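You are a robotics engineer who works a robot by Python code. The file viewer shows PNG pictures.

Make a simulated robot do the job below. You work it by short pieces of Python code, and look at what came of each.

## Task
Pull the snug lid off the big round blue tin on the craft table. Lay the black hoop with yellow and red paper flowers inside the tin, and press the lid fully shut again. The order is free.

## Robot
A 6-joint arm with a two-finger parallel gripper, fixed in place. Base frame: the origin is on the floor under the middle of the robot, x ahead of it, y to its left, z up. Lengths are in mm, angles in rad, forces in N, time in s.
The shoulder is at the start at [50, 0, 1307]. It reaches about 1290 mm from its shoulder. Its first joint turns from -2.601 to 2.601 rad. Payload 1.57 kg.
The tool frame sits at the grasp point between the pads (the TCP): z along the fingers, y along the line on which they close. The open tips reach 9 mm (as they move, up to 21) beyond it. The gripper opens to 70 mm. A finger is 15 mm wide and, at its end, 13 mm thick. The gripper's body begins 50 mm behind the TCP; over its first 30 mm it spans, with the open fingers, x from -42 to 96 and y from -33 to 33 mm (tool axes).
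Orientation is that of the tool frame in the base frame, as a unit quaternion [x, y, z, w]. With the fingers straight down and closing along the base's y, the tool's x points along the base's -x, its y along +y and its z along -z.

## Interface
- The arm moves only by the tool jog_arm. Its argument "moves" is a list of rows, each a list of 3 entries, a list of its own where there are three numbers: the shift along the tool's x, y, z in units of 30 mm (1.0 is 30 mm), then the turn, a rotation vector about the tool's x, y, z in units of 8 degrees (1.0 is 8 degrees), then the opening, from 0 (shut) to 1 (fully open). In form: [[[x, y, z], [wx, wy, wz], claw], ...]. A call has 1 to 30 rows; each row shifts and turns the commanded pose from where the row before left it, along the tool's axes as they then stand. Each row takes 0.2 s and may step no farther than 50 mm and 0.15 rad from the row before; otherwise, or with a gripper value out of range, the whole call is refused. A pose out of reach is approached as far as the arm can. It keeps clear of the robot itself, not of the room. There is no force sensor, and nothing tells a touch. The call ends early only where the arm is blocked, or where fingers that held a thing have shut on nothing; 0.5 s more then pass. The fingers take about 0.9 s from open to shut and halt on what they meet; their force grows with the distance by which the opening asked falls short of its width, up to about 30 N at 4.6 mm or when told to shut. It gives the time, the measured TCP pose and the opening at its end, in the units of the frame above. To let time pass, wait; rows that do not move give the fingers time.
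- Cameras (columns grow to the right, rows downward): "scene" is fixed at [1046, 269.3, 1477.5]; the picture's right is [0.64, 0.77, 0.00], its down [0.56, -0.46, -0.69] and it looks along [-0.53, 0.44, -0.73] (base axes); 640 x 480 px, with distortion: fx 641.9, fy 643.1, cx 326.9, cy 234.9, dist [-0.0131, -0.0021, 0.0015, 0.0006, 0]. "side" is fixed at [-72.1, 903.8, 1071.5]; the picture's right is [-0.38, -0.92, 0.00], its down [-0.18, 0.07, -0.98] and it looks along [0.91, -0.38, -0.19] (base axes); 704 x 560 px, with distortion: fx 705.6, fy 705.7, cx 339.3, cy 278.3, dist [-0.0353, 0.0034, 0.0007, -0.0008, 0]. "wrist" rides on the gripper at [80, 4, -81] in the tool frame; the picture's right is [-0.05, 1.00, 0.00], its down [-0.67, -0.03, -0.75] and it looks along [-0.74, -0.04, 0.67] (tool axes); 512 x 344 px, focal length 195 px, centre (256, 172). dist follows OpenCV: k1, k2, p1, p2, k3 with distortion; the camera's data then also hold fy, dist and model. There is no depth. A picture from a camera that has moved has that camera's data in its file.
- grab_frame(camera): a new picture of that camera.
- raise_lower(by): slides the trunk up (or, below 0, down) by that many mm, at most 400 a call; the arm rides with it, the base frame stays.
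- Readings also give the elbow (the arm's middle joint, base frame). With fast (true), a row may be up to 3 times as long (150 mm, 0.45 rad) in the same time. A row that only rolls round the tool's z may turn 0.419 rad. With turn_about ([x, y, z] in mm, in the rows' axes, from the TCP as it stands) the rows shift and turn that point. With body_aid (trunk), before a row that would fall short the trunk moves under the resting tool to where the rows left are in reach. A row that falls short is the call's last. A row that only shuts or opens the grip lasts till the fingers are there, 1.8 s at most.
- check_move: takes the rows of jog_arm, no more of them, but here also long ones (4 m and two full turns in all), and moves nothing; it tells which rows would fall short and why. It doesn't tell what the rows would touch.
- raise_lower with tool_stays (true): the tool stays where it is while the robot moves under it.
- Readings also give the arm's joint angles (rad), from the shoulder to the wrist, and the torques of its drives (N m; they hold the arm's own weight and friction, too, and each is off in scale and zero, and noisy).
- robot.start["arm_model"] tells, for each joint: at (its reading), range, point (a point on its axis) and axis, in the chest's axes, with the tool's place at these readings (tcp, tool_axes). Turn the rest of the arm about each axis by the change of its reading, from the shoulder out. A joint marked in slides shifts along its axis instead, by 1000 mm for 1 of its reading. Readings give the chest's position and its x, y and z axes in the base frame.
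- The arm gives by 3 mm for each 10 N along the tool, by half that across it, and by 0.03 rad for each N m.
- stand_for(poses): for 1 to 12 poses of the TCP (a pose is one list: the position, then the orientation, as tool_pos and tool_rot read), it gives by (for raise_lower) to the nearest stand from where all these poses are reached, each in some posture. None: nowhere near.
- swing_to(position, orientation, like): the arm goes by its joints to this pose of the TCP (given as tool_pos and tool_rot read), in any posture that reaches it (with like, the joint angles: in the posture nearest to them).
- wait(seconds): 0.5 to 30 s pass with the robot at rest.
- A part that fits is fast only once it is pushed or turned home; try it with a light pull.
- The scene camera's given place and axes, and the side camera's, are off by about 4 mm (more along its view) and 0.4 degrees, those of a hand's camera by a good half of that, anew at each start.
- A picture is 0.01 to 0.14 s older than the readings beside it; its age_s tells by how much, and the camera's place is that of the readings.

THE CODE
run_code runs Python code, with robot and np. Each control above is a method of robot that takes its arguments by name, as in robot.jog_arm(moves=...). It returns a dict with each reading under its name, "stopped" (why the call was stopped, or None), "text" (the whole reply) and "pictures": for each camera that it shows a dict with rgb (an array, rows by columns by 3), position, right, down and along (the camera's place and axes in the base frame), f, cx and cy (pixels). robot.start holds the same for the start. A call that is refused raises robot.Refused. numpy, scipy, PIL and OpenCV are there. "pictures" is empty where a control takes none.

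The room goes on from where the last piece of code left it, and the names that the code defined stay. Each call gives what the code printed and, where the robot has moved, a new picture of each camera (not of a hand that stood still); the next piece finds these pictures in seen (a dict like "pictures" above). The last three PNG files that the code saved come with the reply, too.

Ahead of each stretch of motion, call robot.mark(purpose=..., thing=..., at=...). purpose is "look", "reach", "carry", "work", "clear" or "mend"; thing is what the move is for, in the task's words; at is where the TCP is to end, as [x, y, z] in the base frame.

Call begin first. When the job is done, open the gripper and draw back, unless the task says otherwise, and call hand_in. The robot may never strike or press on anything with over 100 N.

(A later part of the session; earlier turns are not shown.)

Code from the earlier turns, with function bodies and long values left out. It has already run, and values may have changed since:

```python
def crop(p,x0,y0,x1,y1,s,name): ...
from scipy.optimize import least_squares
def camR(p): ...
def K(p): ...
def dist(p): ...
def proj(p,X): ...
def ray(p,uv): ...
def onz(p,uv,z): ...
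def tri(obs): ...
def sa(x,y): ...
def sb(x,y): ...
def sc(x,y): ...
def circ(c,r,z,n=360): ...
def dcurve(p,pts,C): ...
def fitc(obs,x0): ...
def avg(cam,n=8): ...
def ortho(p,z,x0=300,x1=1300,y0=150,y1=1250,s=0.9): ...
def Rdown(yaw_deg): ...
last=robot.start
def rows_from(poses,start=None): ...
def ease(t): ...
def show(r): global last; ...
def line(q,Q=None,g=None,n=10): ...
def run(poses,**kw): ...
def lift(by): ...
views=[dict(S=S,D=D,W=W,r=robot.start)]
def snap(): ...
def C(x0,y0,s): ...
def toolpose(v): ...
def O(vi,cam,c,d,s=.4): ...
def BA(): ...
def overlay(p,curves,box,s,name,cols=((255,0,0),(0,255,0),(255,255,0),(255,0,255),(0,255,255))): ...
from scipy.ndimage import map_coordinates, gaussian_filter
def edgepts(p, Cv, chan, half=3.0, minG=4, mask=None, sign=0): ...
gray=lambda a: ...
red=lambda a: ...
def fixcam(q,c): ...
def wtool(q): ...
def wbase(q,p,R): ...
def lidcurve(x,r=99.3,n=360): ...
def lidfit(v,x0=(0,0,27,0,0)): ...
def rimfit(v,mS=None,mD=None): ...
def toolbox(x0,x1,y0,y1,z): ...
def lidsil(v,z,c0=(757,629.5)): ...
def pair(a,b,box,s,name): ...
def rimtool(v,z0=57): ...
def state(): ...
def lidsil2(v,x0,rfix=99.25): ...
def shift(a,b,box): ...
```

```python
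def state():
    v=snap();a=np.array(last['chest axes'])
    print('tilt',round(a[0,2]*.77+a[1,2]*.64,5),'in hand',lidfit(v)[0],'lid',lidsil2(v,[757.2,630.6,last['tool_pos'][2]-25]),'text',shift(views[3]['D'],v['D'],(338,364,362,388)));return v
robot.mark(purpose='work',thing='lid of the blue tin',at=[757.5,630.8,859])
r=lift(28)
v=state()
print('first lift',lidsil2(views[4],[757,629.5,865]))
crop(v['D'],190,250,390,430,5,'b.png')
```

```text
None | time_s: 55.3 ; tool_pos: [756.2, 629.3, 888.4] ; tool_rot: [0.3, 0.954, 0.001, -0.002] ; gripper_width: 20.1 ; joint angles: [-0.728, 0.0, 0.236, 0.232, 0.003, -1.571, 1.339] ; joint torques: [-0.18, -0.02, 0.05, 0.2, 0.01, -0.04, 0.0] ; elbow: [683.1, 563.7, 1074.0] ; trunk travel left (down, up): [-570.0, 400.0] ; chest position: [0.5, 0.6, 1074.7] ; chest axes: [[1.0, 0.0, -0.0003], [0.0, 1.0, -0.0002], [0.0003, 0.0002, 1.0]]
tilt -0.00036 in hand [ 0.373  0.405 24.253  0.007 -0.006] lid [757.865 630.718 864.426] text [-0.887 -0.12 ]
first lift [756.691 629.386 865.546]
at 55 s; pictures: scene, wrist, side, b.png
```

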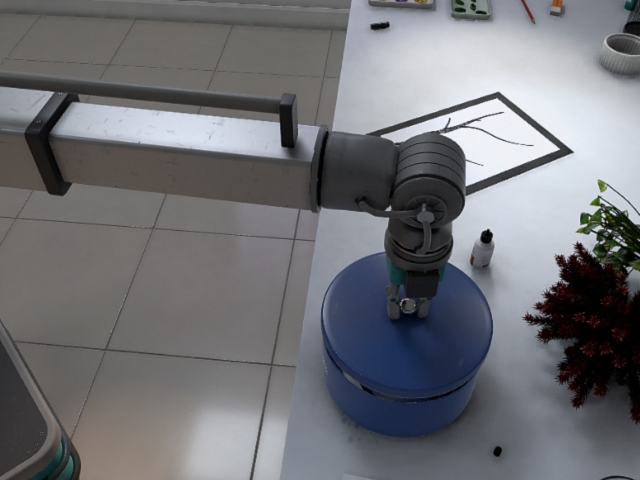

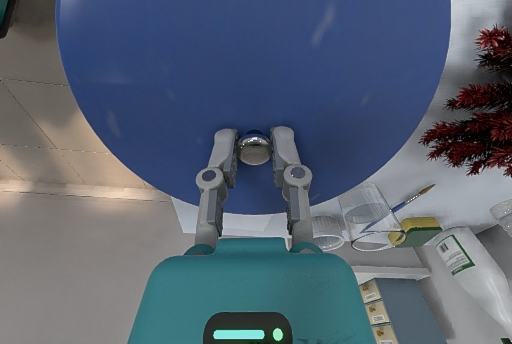

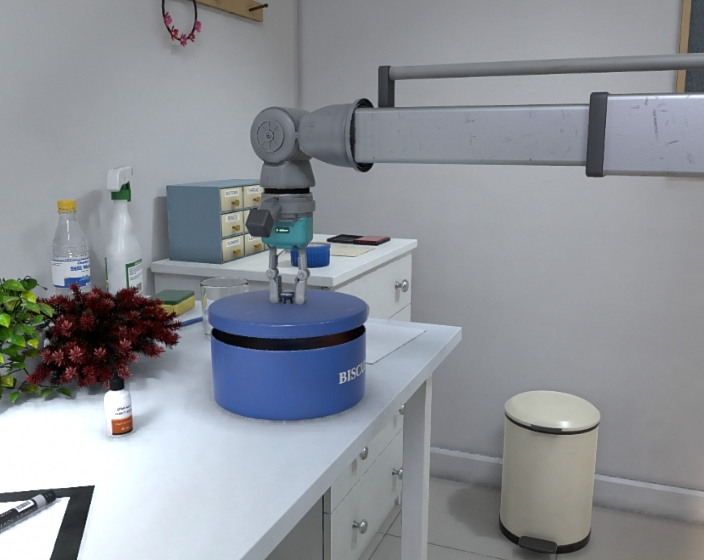

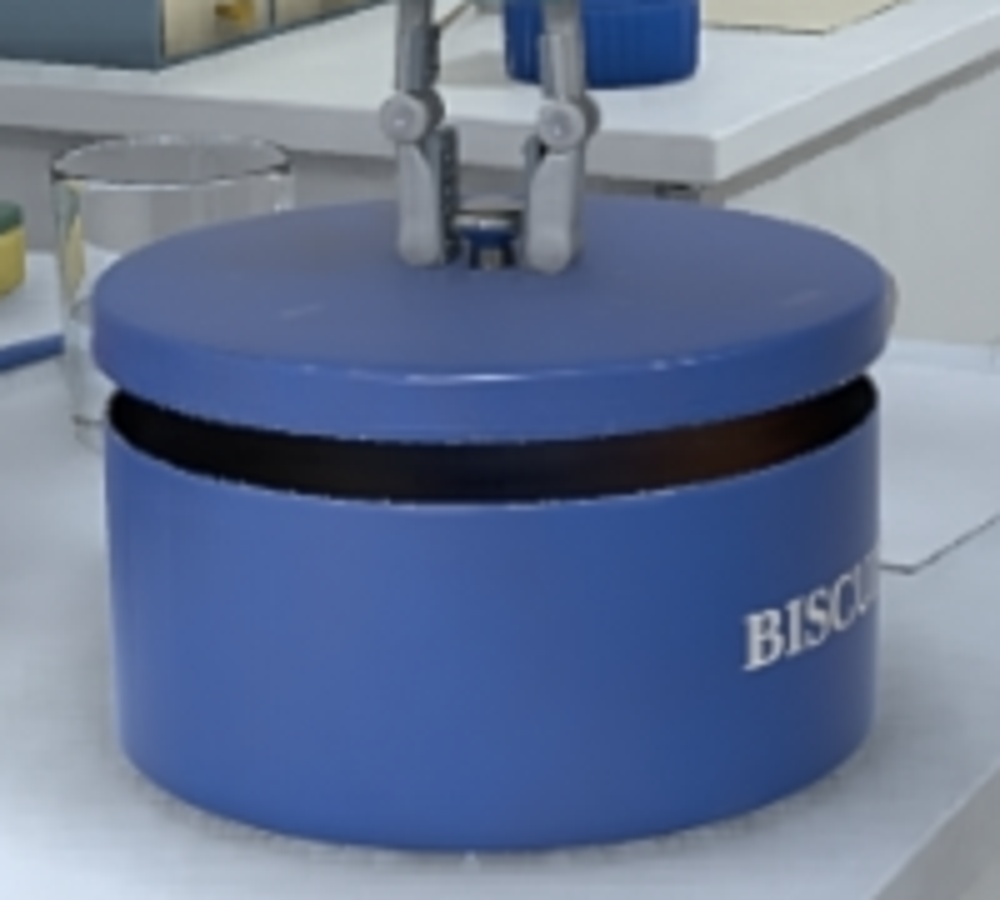

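```python
r=lift(-29);v=state()
if r['stopped'] is None and lidsil2(v,[757.2,630.6,835.5])[2]<837:
    r=lift(-5);v=state()
```

```text
None | time_s: 56.3 ; tool_pos: [756.7, 628.6, 858.6] ; tool_rot: [0.3, 0.954, 0.002, -0.001] ; gripper_width: 20.1 ; joint angles: [-0.728, 0.0, 0.236, 0.232, 0.002, -1.571, 1.339] ; joint torques: [0.19, 0.03, 0.62, 0.54, 0.09, 0.1, -0.02] ; elbow: [682.2, 562.2, 1046.6] ; trunk travel left (down, up): [-541.0, 429.0] ; chest position: [0.6, -0.1, 1044.9] ; chest axes: [[1.0, 0.0, 0.0001], [0.0, 1.0, 0.0001], [-0.0001, -0.0001, 1.0]]
tilt 0.00014 in hand [ 0.376  0.395 24.225  0.007 -0.006] lid [757.235 630.209 835.171] text [-0.361 -0.068]
None | time_s: 56.9 ; tool_pos: [756.5, 628.4, 858.5] ; tool_rot: [0.3, 0.954, 0.003, 0.0] ; gripper_width: 20.1 ; joint angles: [-0.726, 0.0, 0.236, 0.234, 0.003, -1.571, 1.337] ; joint torques: [-0.2, 0.0, -6.75, -6.75, -0.04, -0.94, 0.01] ; elbow: [682.8, 561.6, 1042.6] ; trunk travel left (down, up): [-536.0, 434.0] ; chest position: [-1.4, -2.1, 1042.1] ; chest axes: [[1.0, 0.0, 0.0027], [0.0, 1.0, 0.0021], [-0.0027, -0.0021, 1.0]]
tilt 0.00342 in hand [ 0.425  0.43  24.22   0.009 -0.006] lid [757.098 630.05  835.136] text [-0.172 -0.011]
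at 57 s; pictures: scene, wrist, side
```

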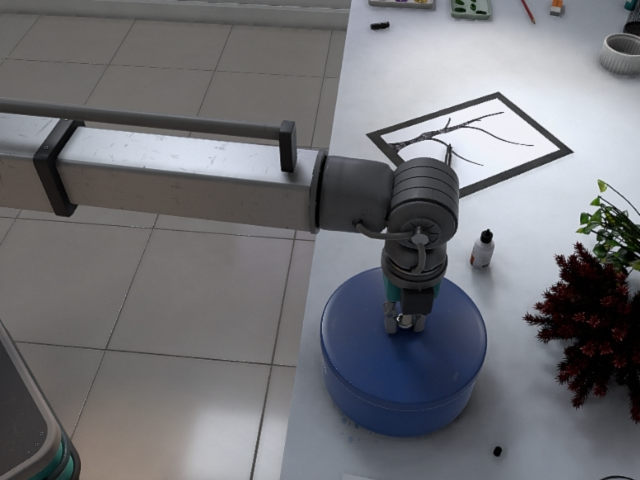

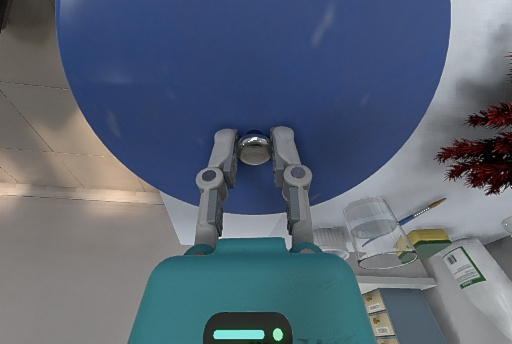

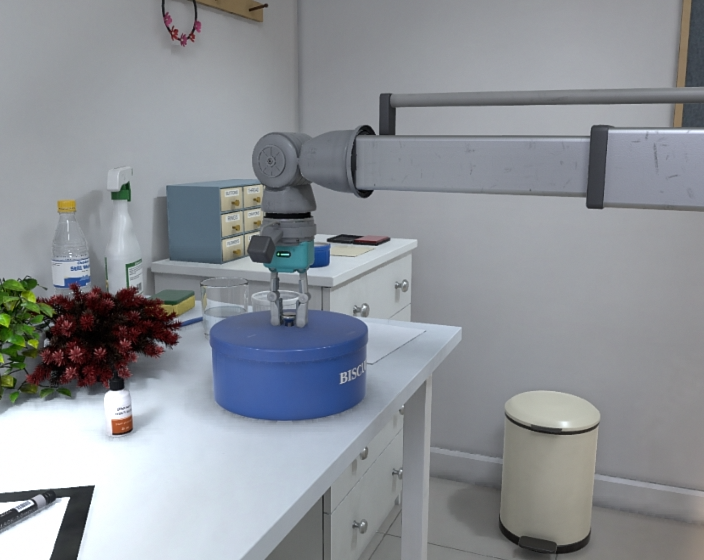

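```python
robot.mark(purpose='clear',thing='lid of the blue tin',at=[757,630,960])
r=lift(4.2);v=state()
```

```text
None | time_s: 57.5 ; tool_pos: [756.5, 628.4, 858.6] ; tool_rot: [0.3, 0.954, 0.002, -0.001] ; gripper_width: 20.1 ; joint angles: [-0.728, 0.0, 0.236, 0.232, 0.002, -1.569, 1.339] ; joint torques: [-0.45, 0.01, 1.29, 1.22, 0.06, 0.01, 0.0] ; elbow: [680.9, 561.5, 1047.3] ; trunk travel left (down, up): [-540.0, 430.0] ; chest position: [0.5, 0.5, 1044.4] ; chest axes: [[1.0, 0.0, 0.0005], [0.0, 1.0, 0.0005], [-0.0005, -0.0005, 1.0]]
tilt 0.00071 in hand [ 0.39   0.422 24.208  0.009 -0.006] lid [757.075 630.041 835.157] text [-0.168 -0.033]
at 58 s; pictures: scene, wrist, side
```

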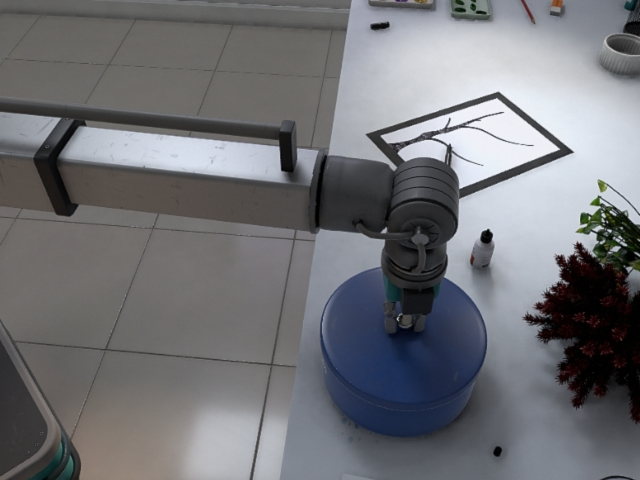

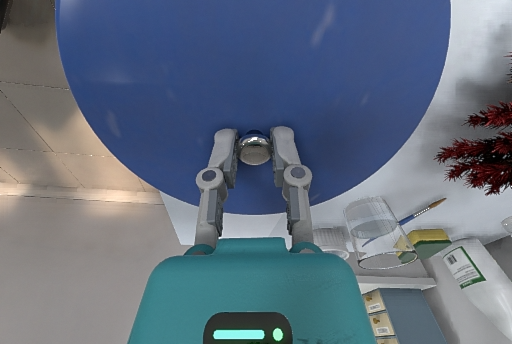

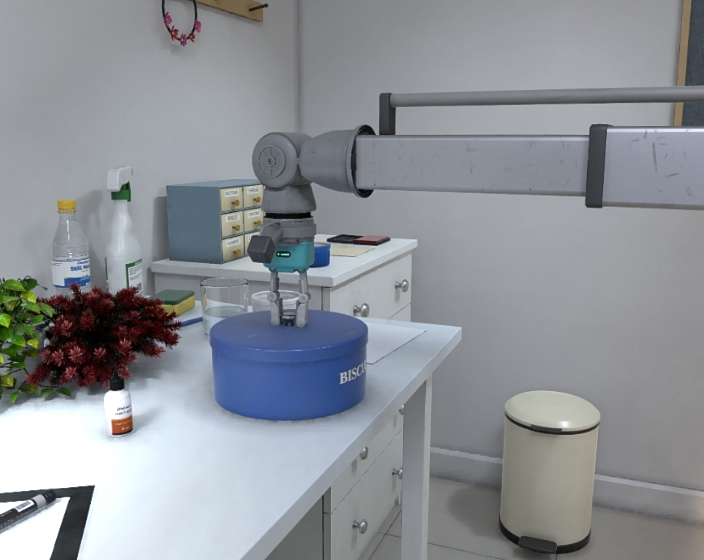

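```python
def tinfit(v,x0):
    Sx,Dx=fixcam(v['S'],'S'),fixcam(v['D'],'D');y=np.array(x0[:2],float)
    def side(y,s):
        d=y-Dx['position'][:2];L=np.linalg.norm(d);d/=L;n=np.array([-d[1],d[0]]);a=97.5/L
        q=y+97.5*(s*n*np.sqrt(1-a*a)-d*a);return np.c_[np.tile(q,(60,1)),np.linspace(757,812,60)]
    cS=proj(Sx,[*y,749])[0]
    ES=edgepts(Sx,circ(y,97.5,749.5,400),red,2.5,15,lambda q:q[1]>cS[1]+18)
    E1=edgepts(Dx,side(y,1),red,2.5,15);E2=edgepts(Dx,side(y,-1),red,2.5,15,lambda q:not 358<q[1]<384)
    return least_squares(lambda y:np.r_[dcurve(Sx,ES,circ(y,97.5,749.5)),dcurve(Dx,E1[2:-2],side(y,1)),dcurve(Dx,E2[2:-2],side(y,-1))],y,loss='soft_l1',f_scale=.5).x
for i in [0,1,2,3]+list(range(20,len(views))):
    w=views[i];l=lidsil2(w,[756.5,629.5,864.4 if i==25 else 835]);t=tinfit(w,l);print(i,'lid',l,'tin',t,'offset',l[:2]-t)
pair(views[3]['D'],v['D'],(195,295,385,375),7,'b.png')
```

```text
0 lid [756.851 629.838 835.173] tin [757.381 629.55 ] offset [-0.53   0.287]
1 lid [756.815 629.833 835.172] tin [757.421 629.565] offset [-0.606  0.268]
2 lid [756.796 629.836 835.169] tin [757.418 629.564] offset [-0.622  0.272]
3 lid [756.852 629.97  835.175] tin [757.544 629.747] offset [-0.692  0.223]
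20 lid [755.264 628.931 835.533] tin [756.303 628.792] offset [-1.039  0.139]
21 lid [755.016 628.687 834.428] tin [755.847 628.471] offset [-0.831  0.215]
22 lid [754.972 628.668 834.406] tin [755.807 628.455] offset [-0.835  0.213]
23 lid [756.955 629.847 835.174] tin [757.705 629.592] offset [-0.75   0.255]
24 lid [757.701 631.127 835.97 ] tin [758.337 630.319] offset [-0.636  0.808]
25 lid [757.868 630.712 864.432] tin [758.387 630.464] offset [-0.518  0.247]
26 lid [757.235 630.209 835.171] tin [758.061 629.944] offset [-0.825  0.265]
27 lid [757.098 630.05  835.136] tin [757.825 629.786] offset [-0.726  0.264]
28 lid [757.075 630.041 835.157] tin [757.742 629.793] offset [-0.667  0.248]
at 58 s; pictures: b.png
```

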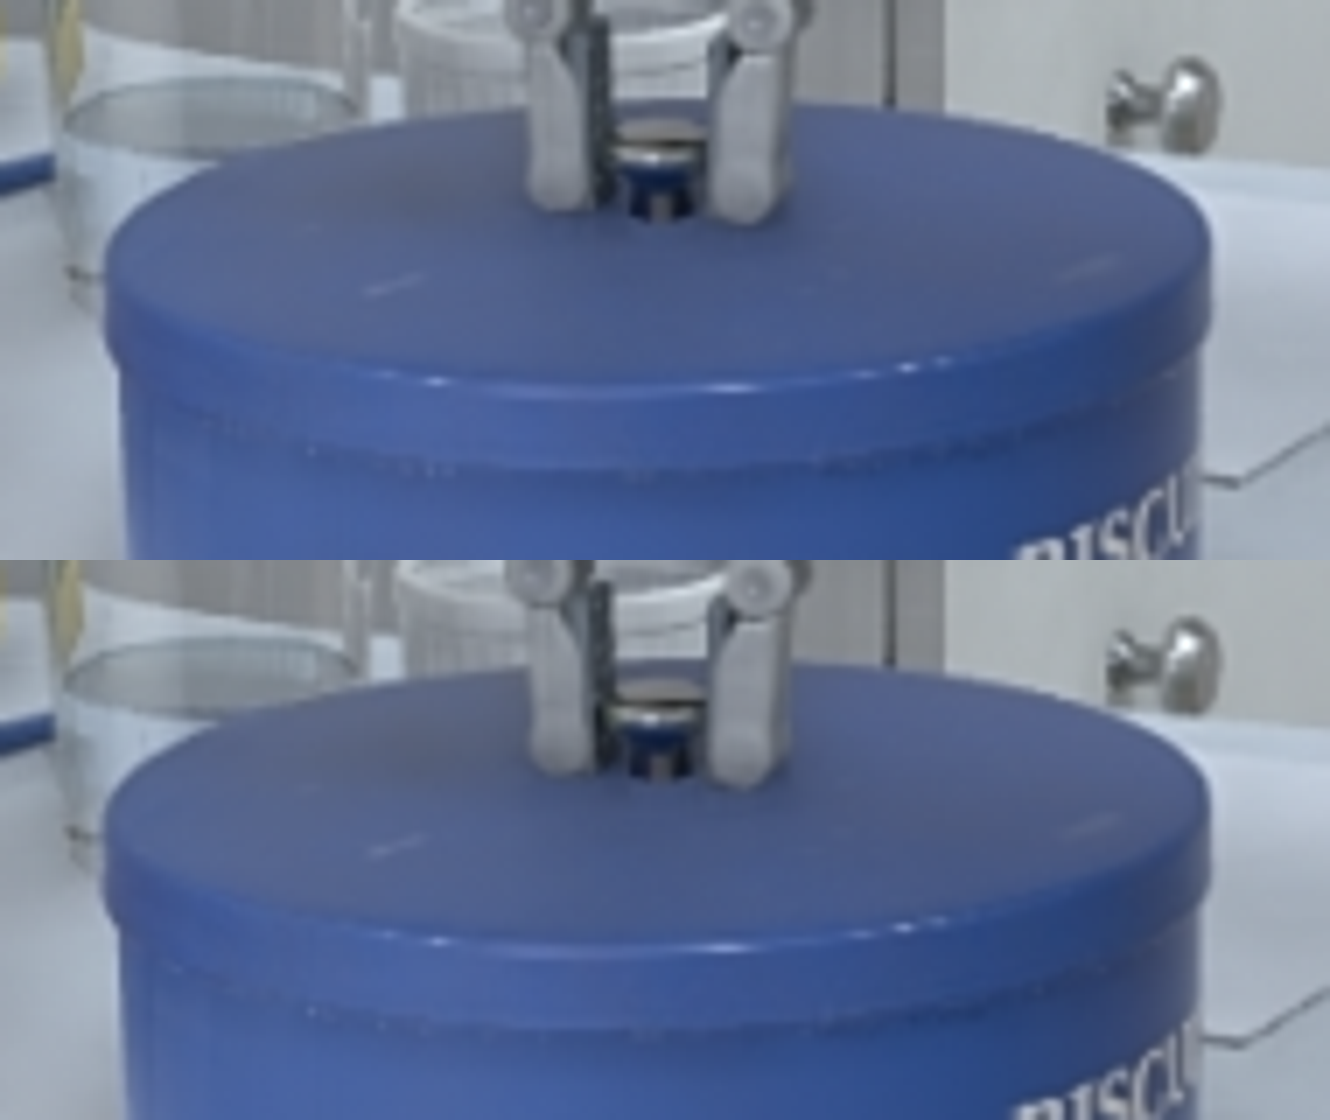

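```python
robot.mark(purpose='clear',thing='lid of the blue tin',at=[757,630,960])
r=robot.jog_arm(moves=[[[0,0,0],[0,0,0],1.0]]);show(r)
v=snap();l=lidsil2(v,[757,630,835.2]);t=tinfit(v,l);print('released',l,l[:2]-t)
if r['gripper_width']>45 and abs(l[2]-835.17)<.2:
    r=lift(100)
    v=snap();l=lidsil2(v,[757,630,835.2]);t=tinfit(v,l);print('final',l,l[:2]-t)
    pair(views[0]['D'],v['D'],(90,270,480,440),3,'b.png')
    pair(views[0]['S'],v['S'],(300,250,640,480),2,'a.png')
```

```text
None | time_s: 58.7 ; tool_pos: [758.1, 630.1, 859.5] ; tool_rot: [0.301, 0.954, 0.0, -0.001] ; gripper_width: 70.3 ; joint angles: [-0.728, 0.0, 0.236, 0.232, 0.002, -1.571, 1.339] ; joint torques: [-0.19, 0.03, 0.2, 0.13, 0.02, 0.0, 0.01] ; elbow: [682.5, 562.5, 1045.8] ; joints allow a turn about the tool's z of: [1.571, -4.189] ; trunk travel left (down, up): [-540.0, 430.0] ; chest position: [0.1, -0.7, 1044.9] ; chest axes: [[1.0, 0.0, -0.0001], [0.0, 1.0, -0.0001], [0.0001, 0.0001, 1.0]]
released [756.32  628.898 835.164] [-0.607  0.229]
None | time_s: 60.5 ; tool_pos: [758.2, 629.6, 957.9] ; tool_rot: [0.301, 0.954, 0.0, -0.001] ; gripper_width: 70.3 ; joint angles: [-0.728, 0.0, 0.236, 0.232, 0.002, -1.571, 1.339] ; joint torques: [0.1, 0.0, -0.13, -0.16, 0.0, -0.03, 0.0] ; elbow: [682.9, 561.9, 1144.6] ; trunk travel left (down, up): [-640.0, 330.0] ; chest position: [0.4, 0.2, 1145.7] ; chest axes: [[1.0, 0.0, -0.0001], [0.0, 1.0, -0.0001], [0.0001, 0.0001, 1.0]]
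final [756.326 628.911 835.155] [-0.604  0.248]
at 60 s; pictures: scene, wrist, side, b.png, a.png
```

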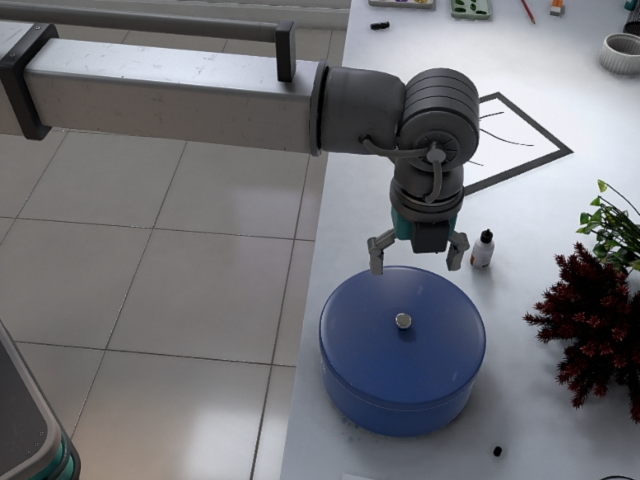

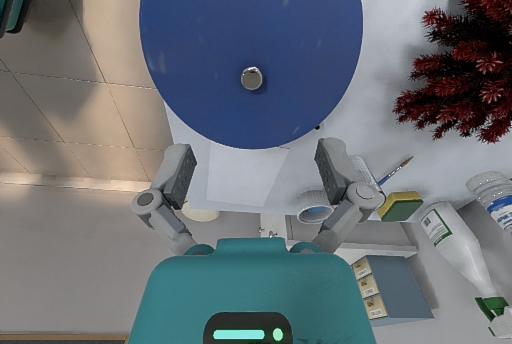

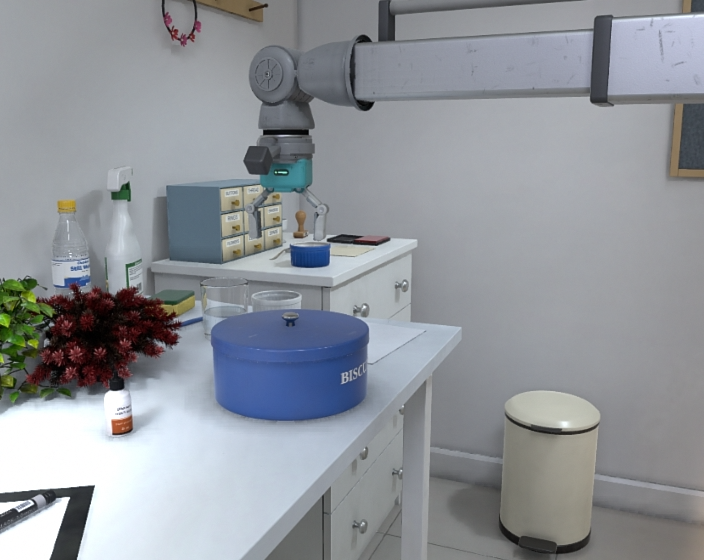

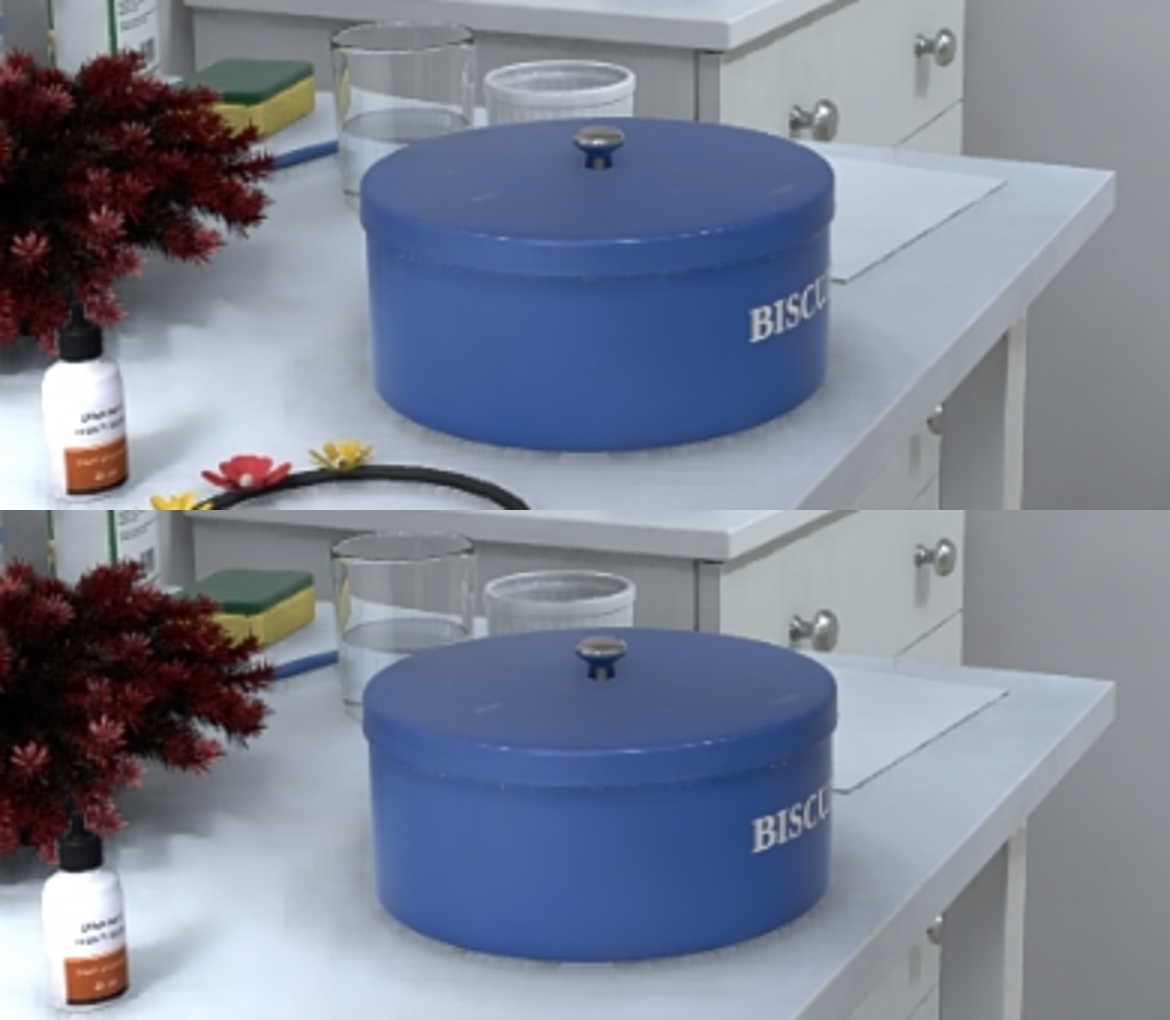

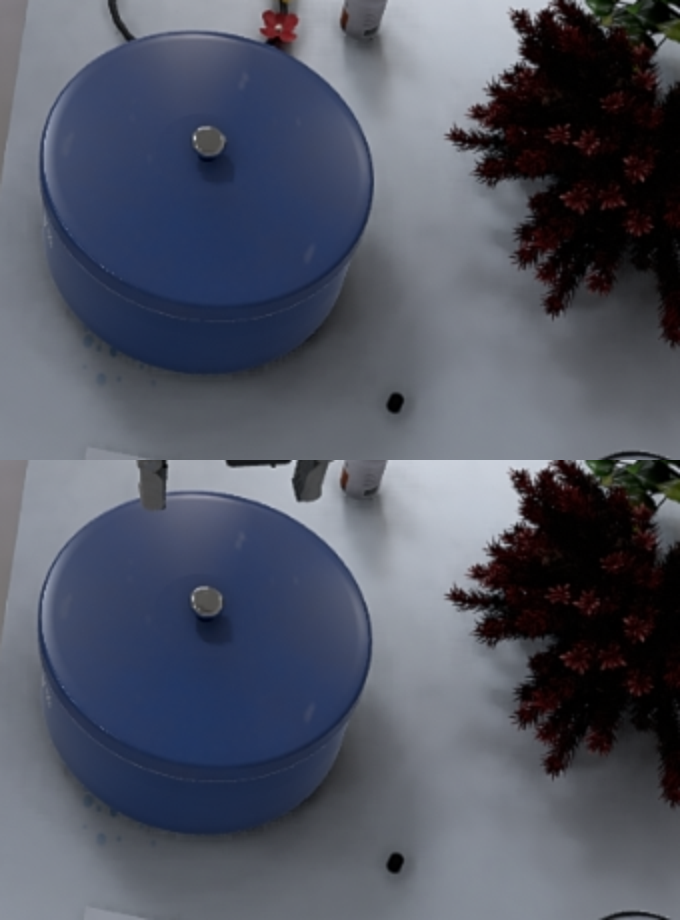

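Request:
hand_in()

```text
Handed in.
```

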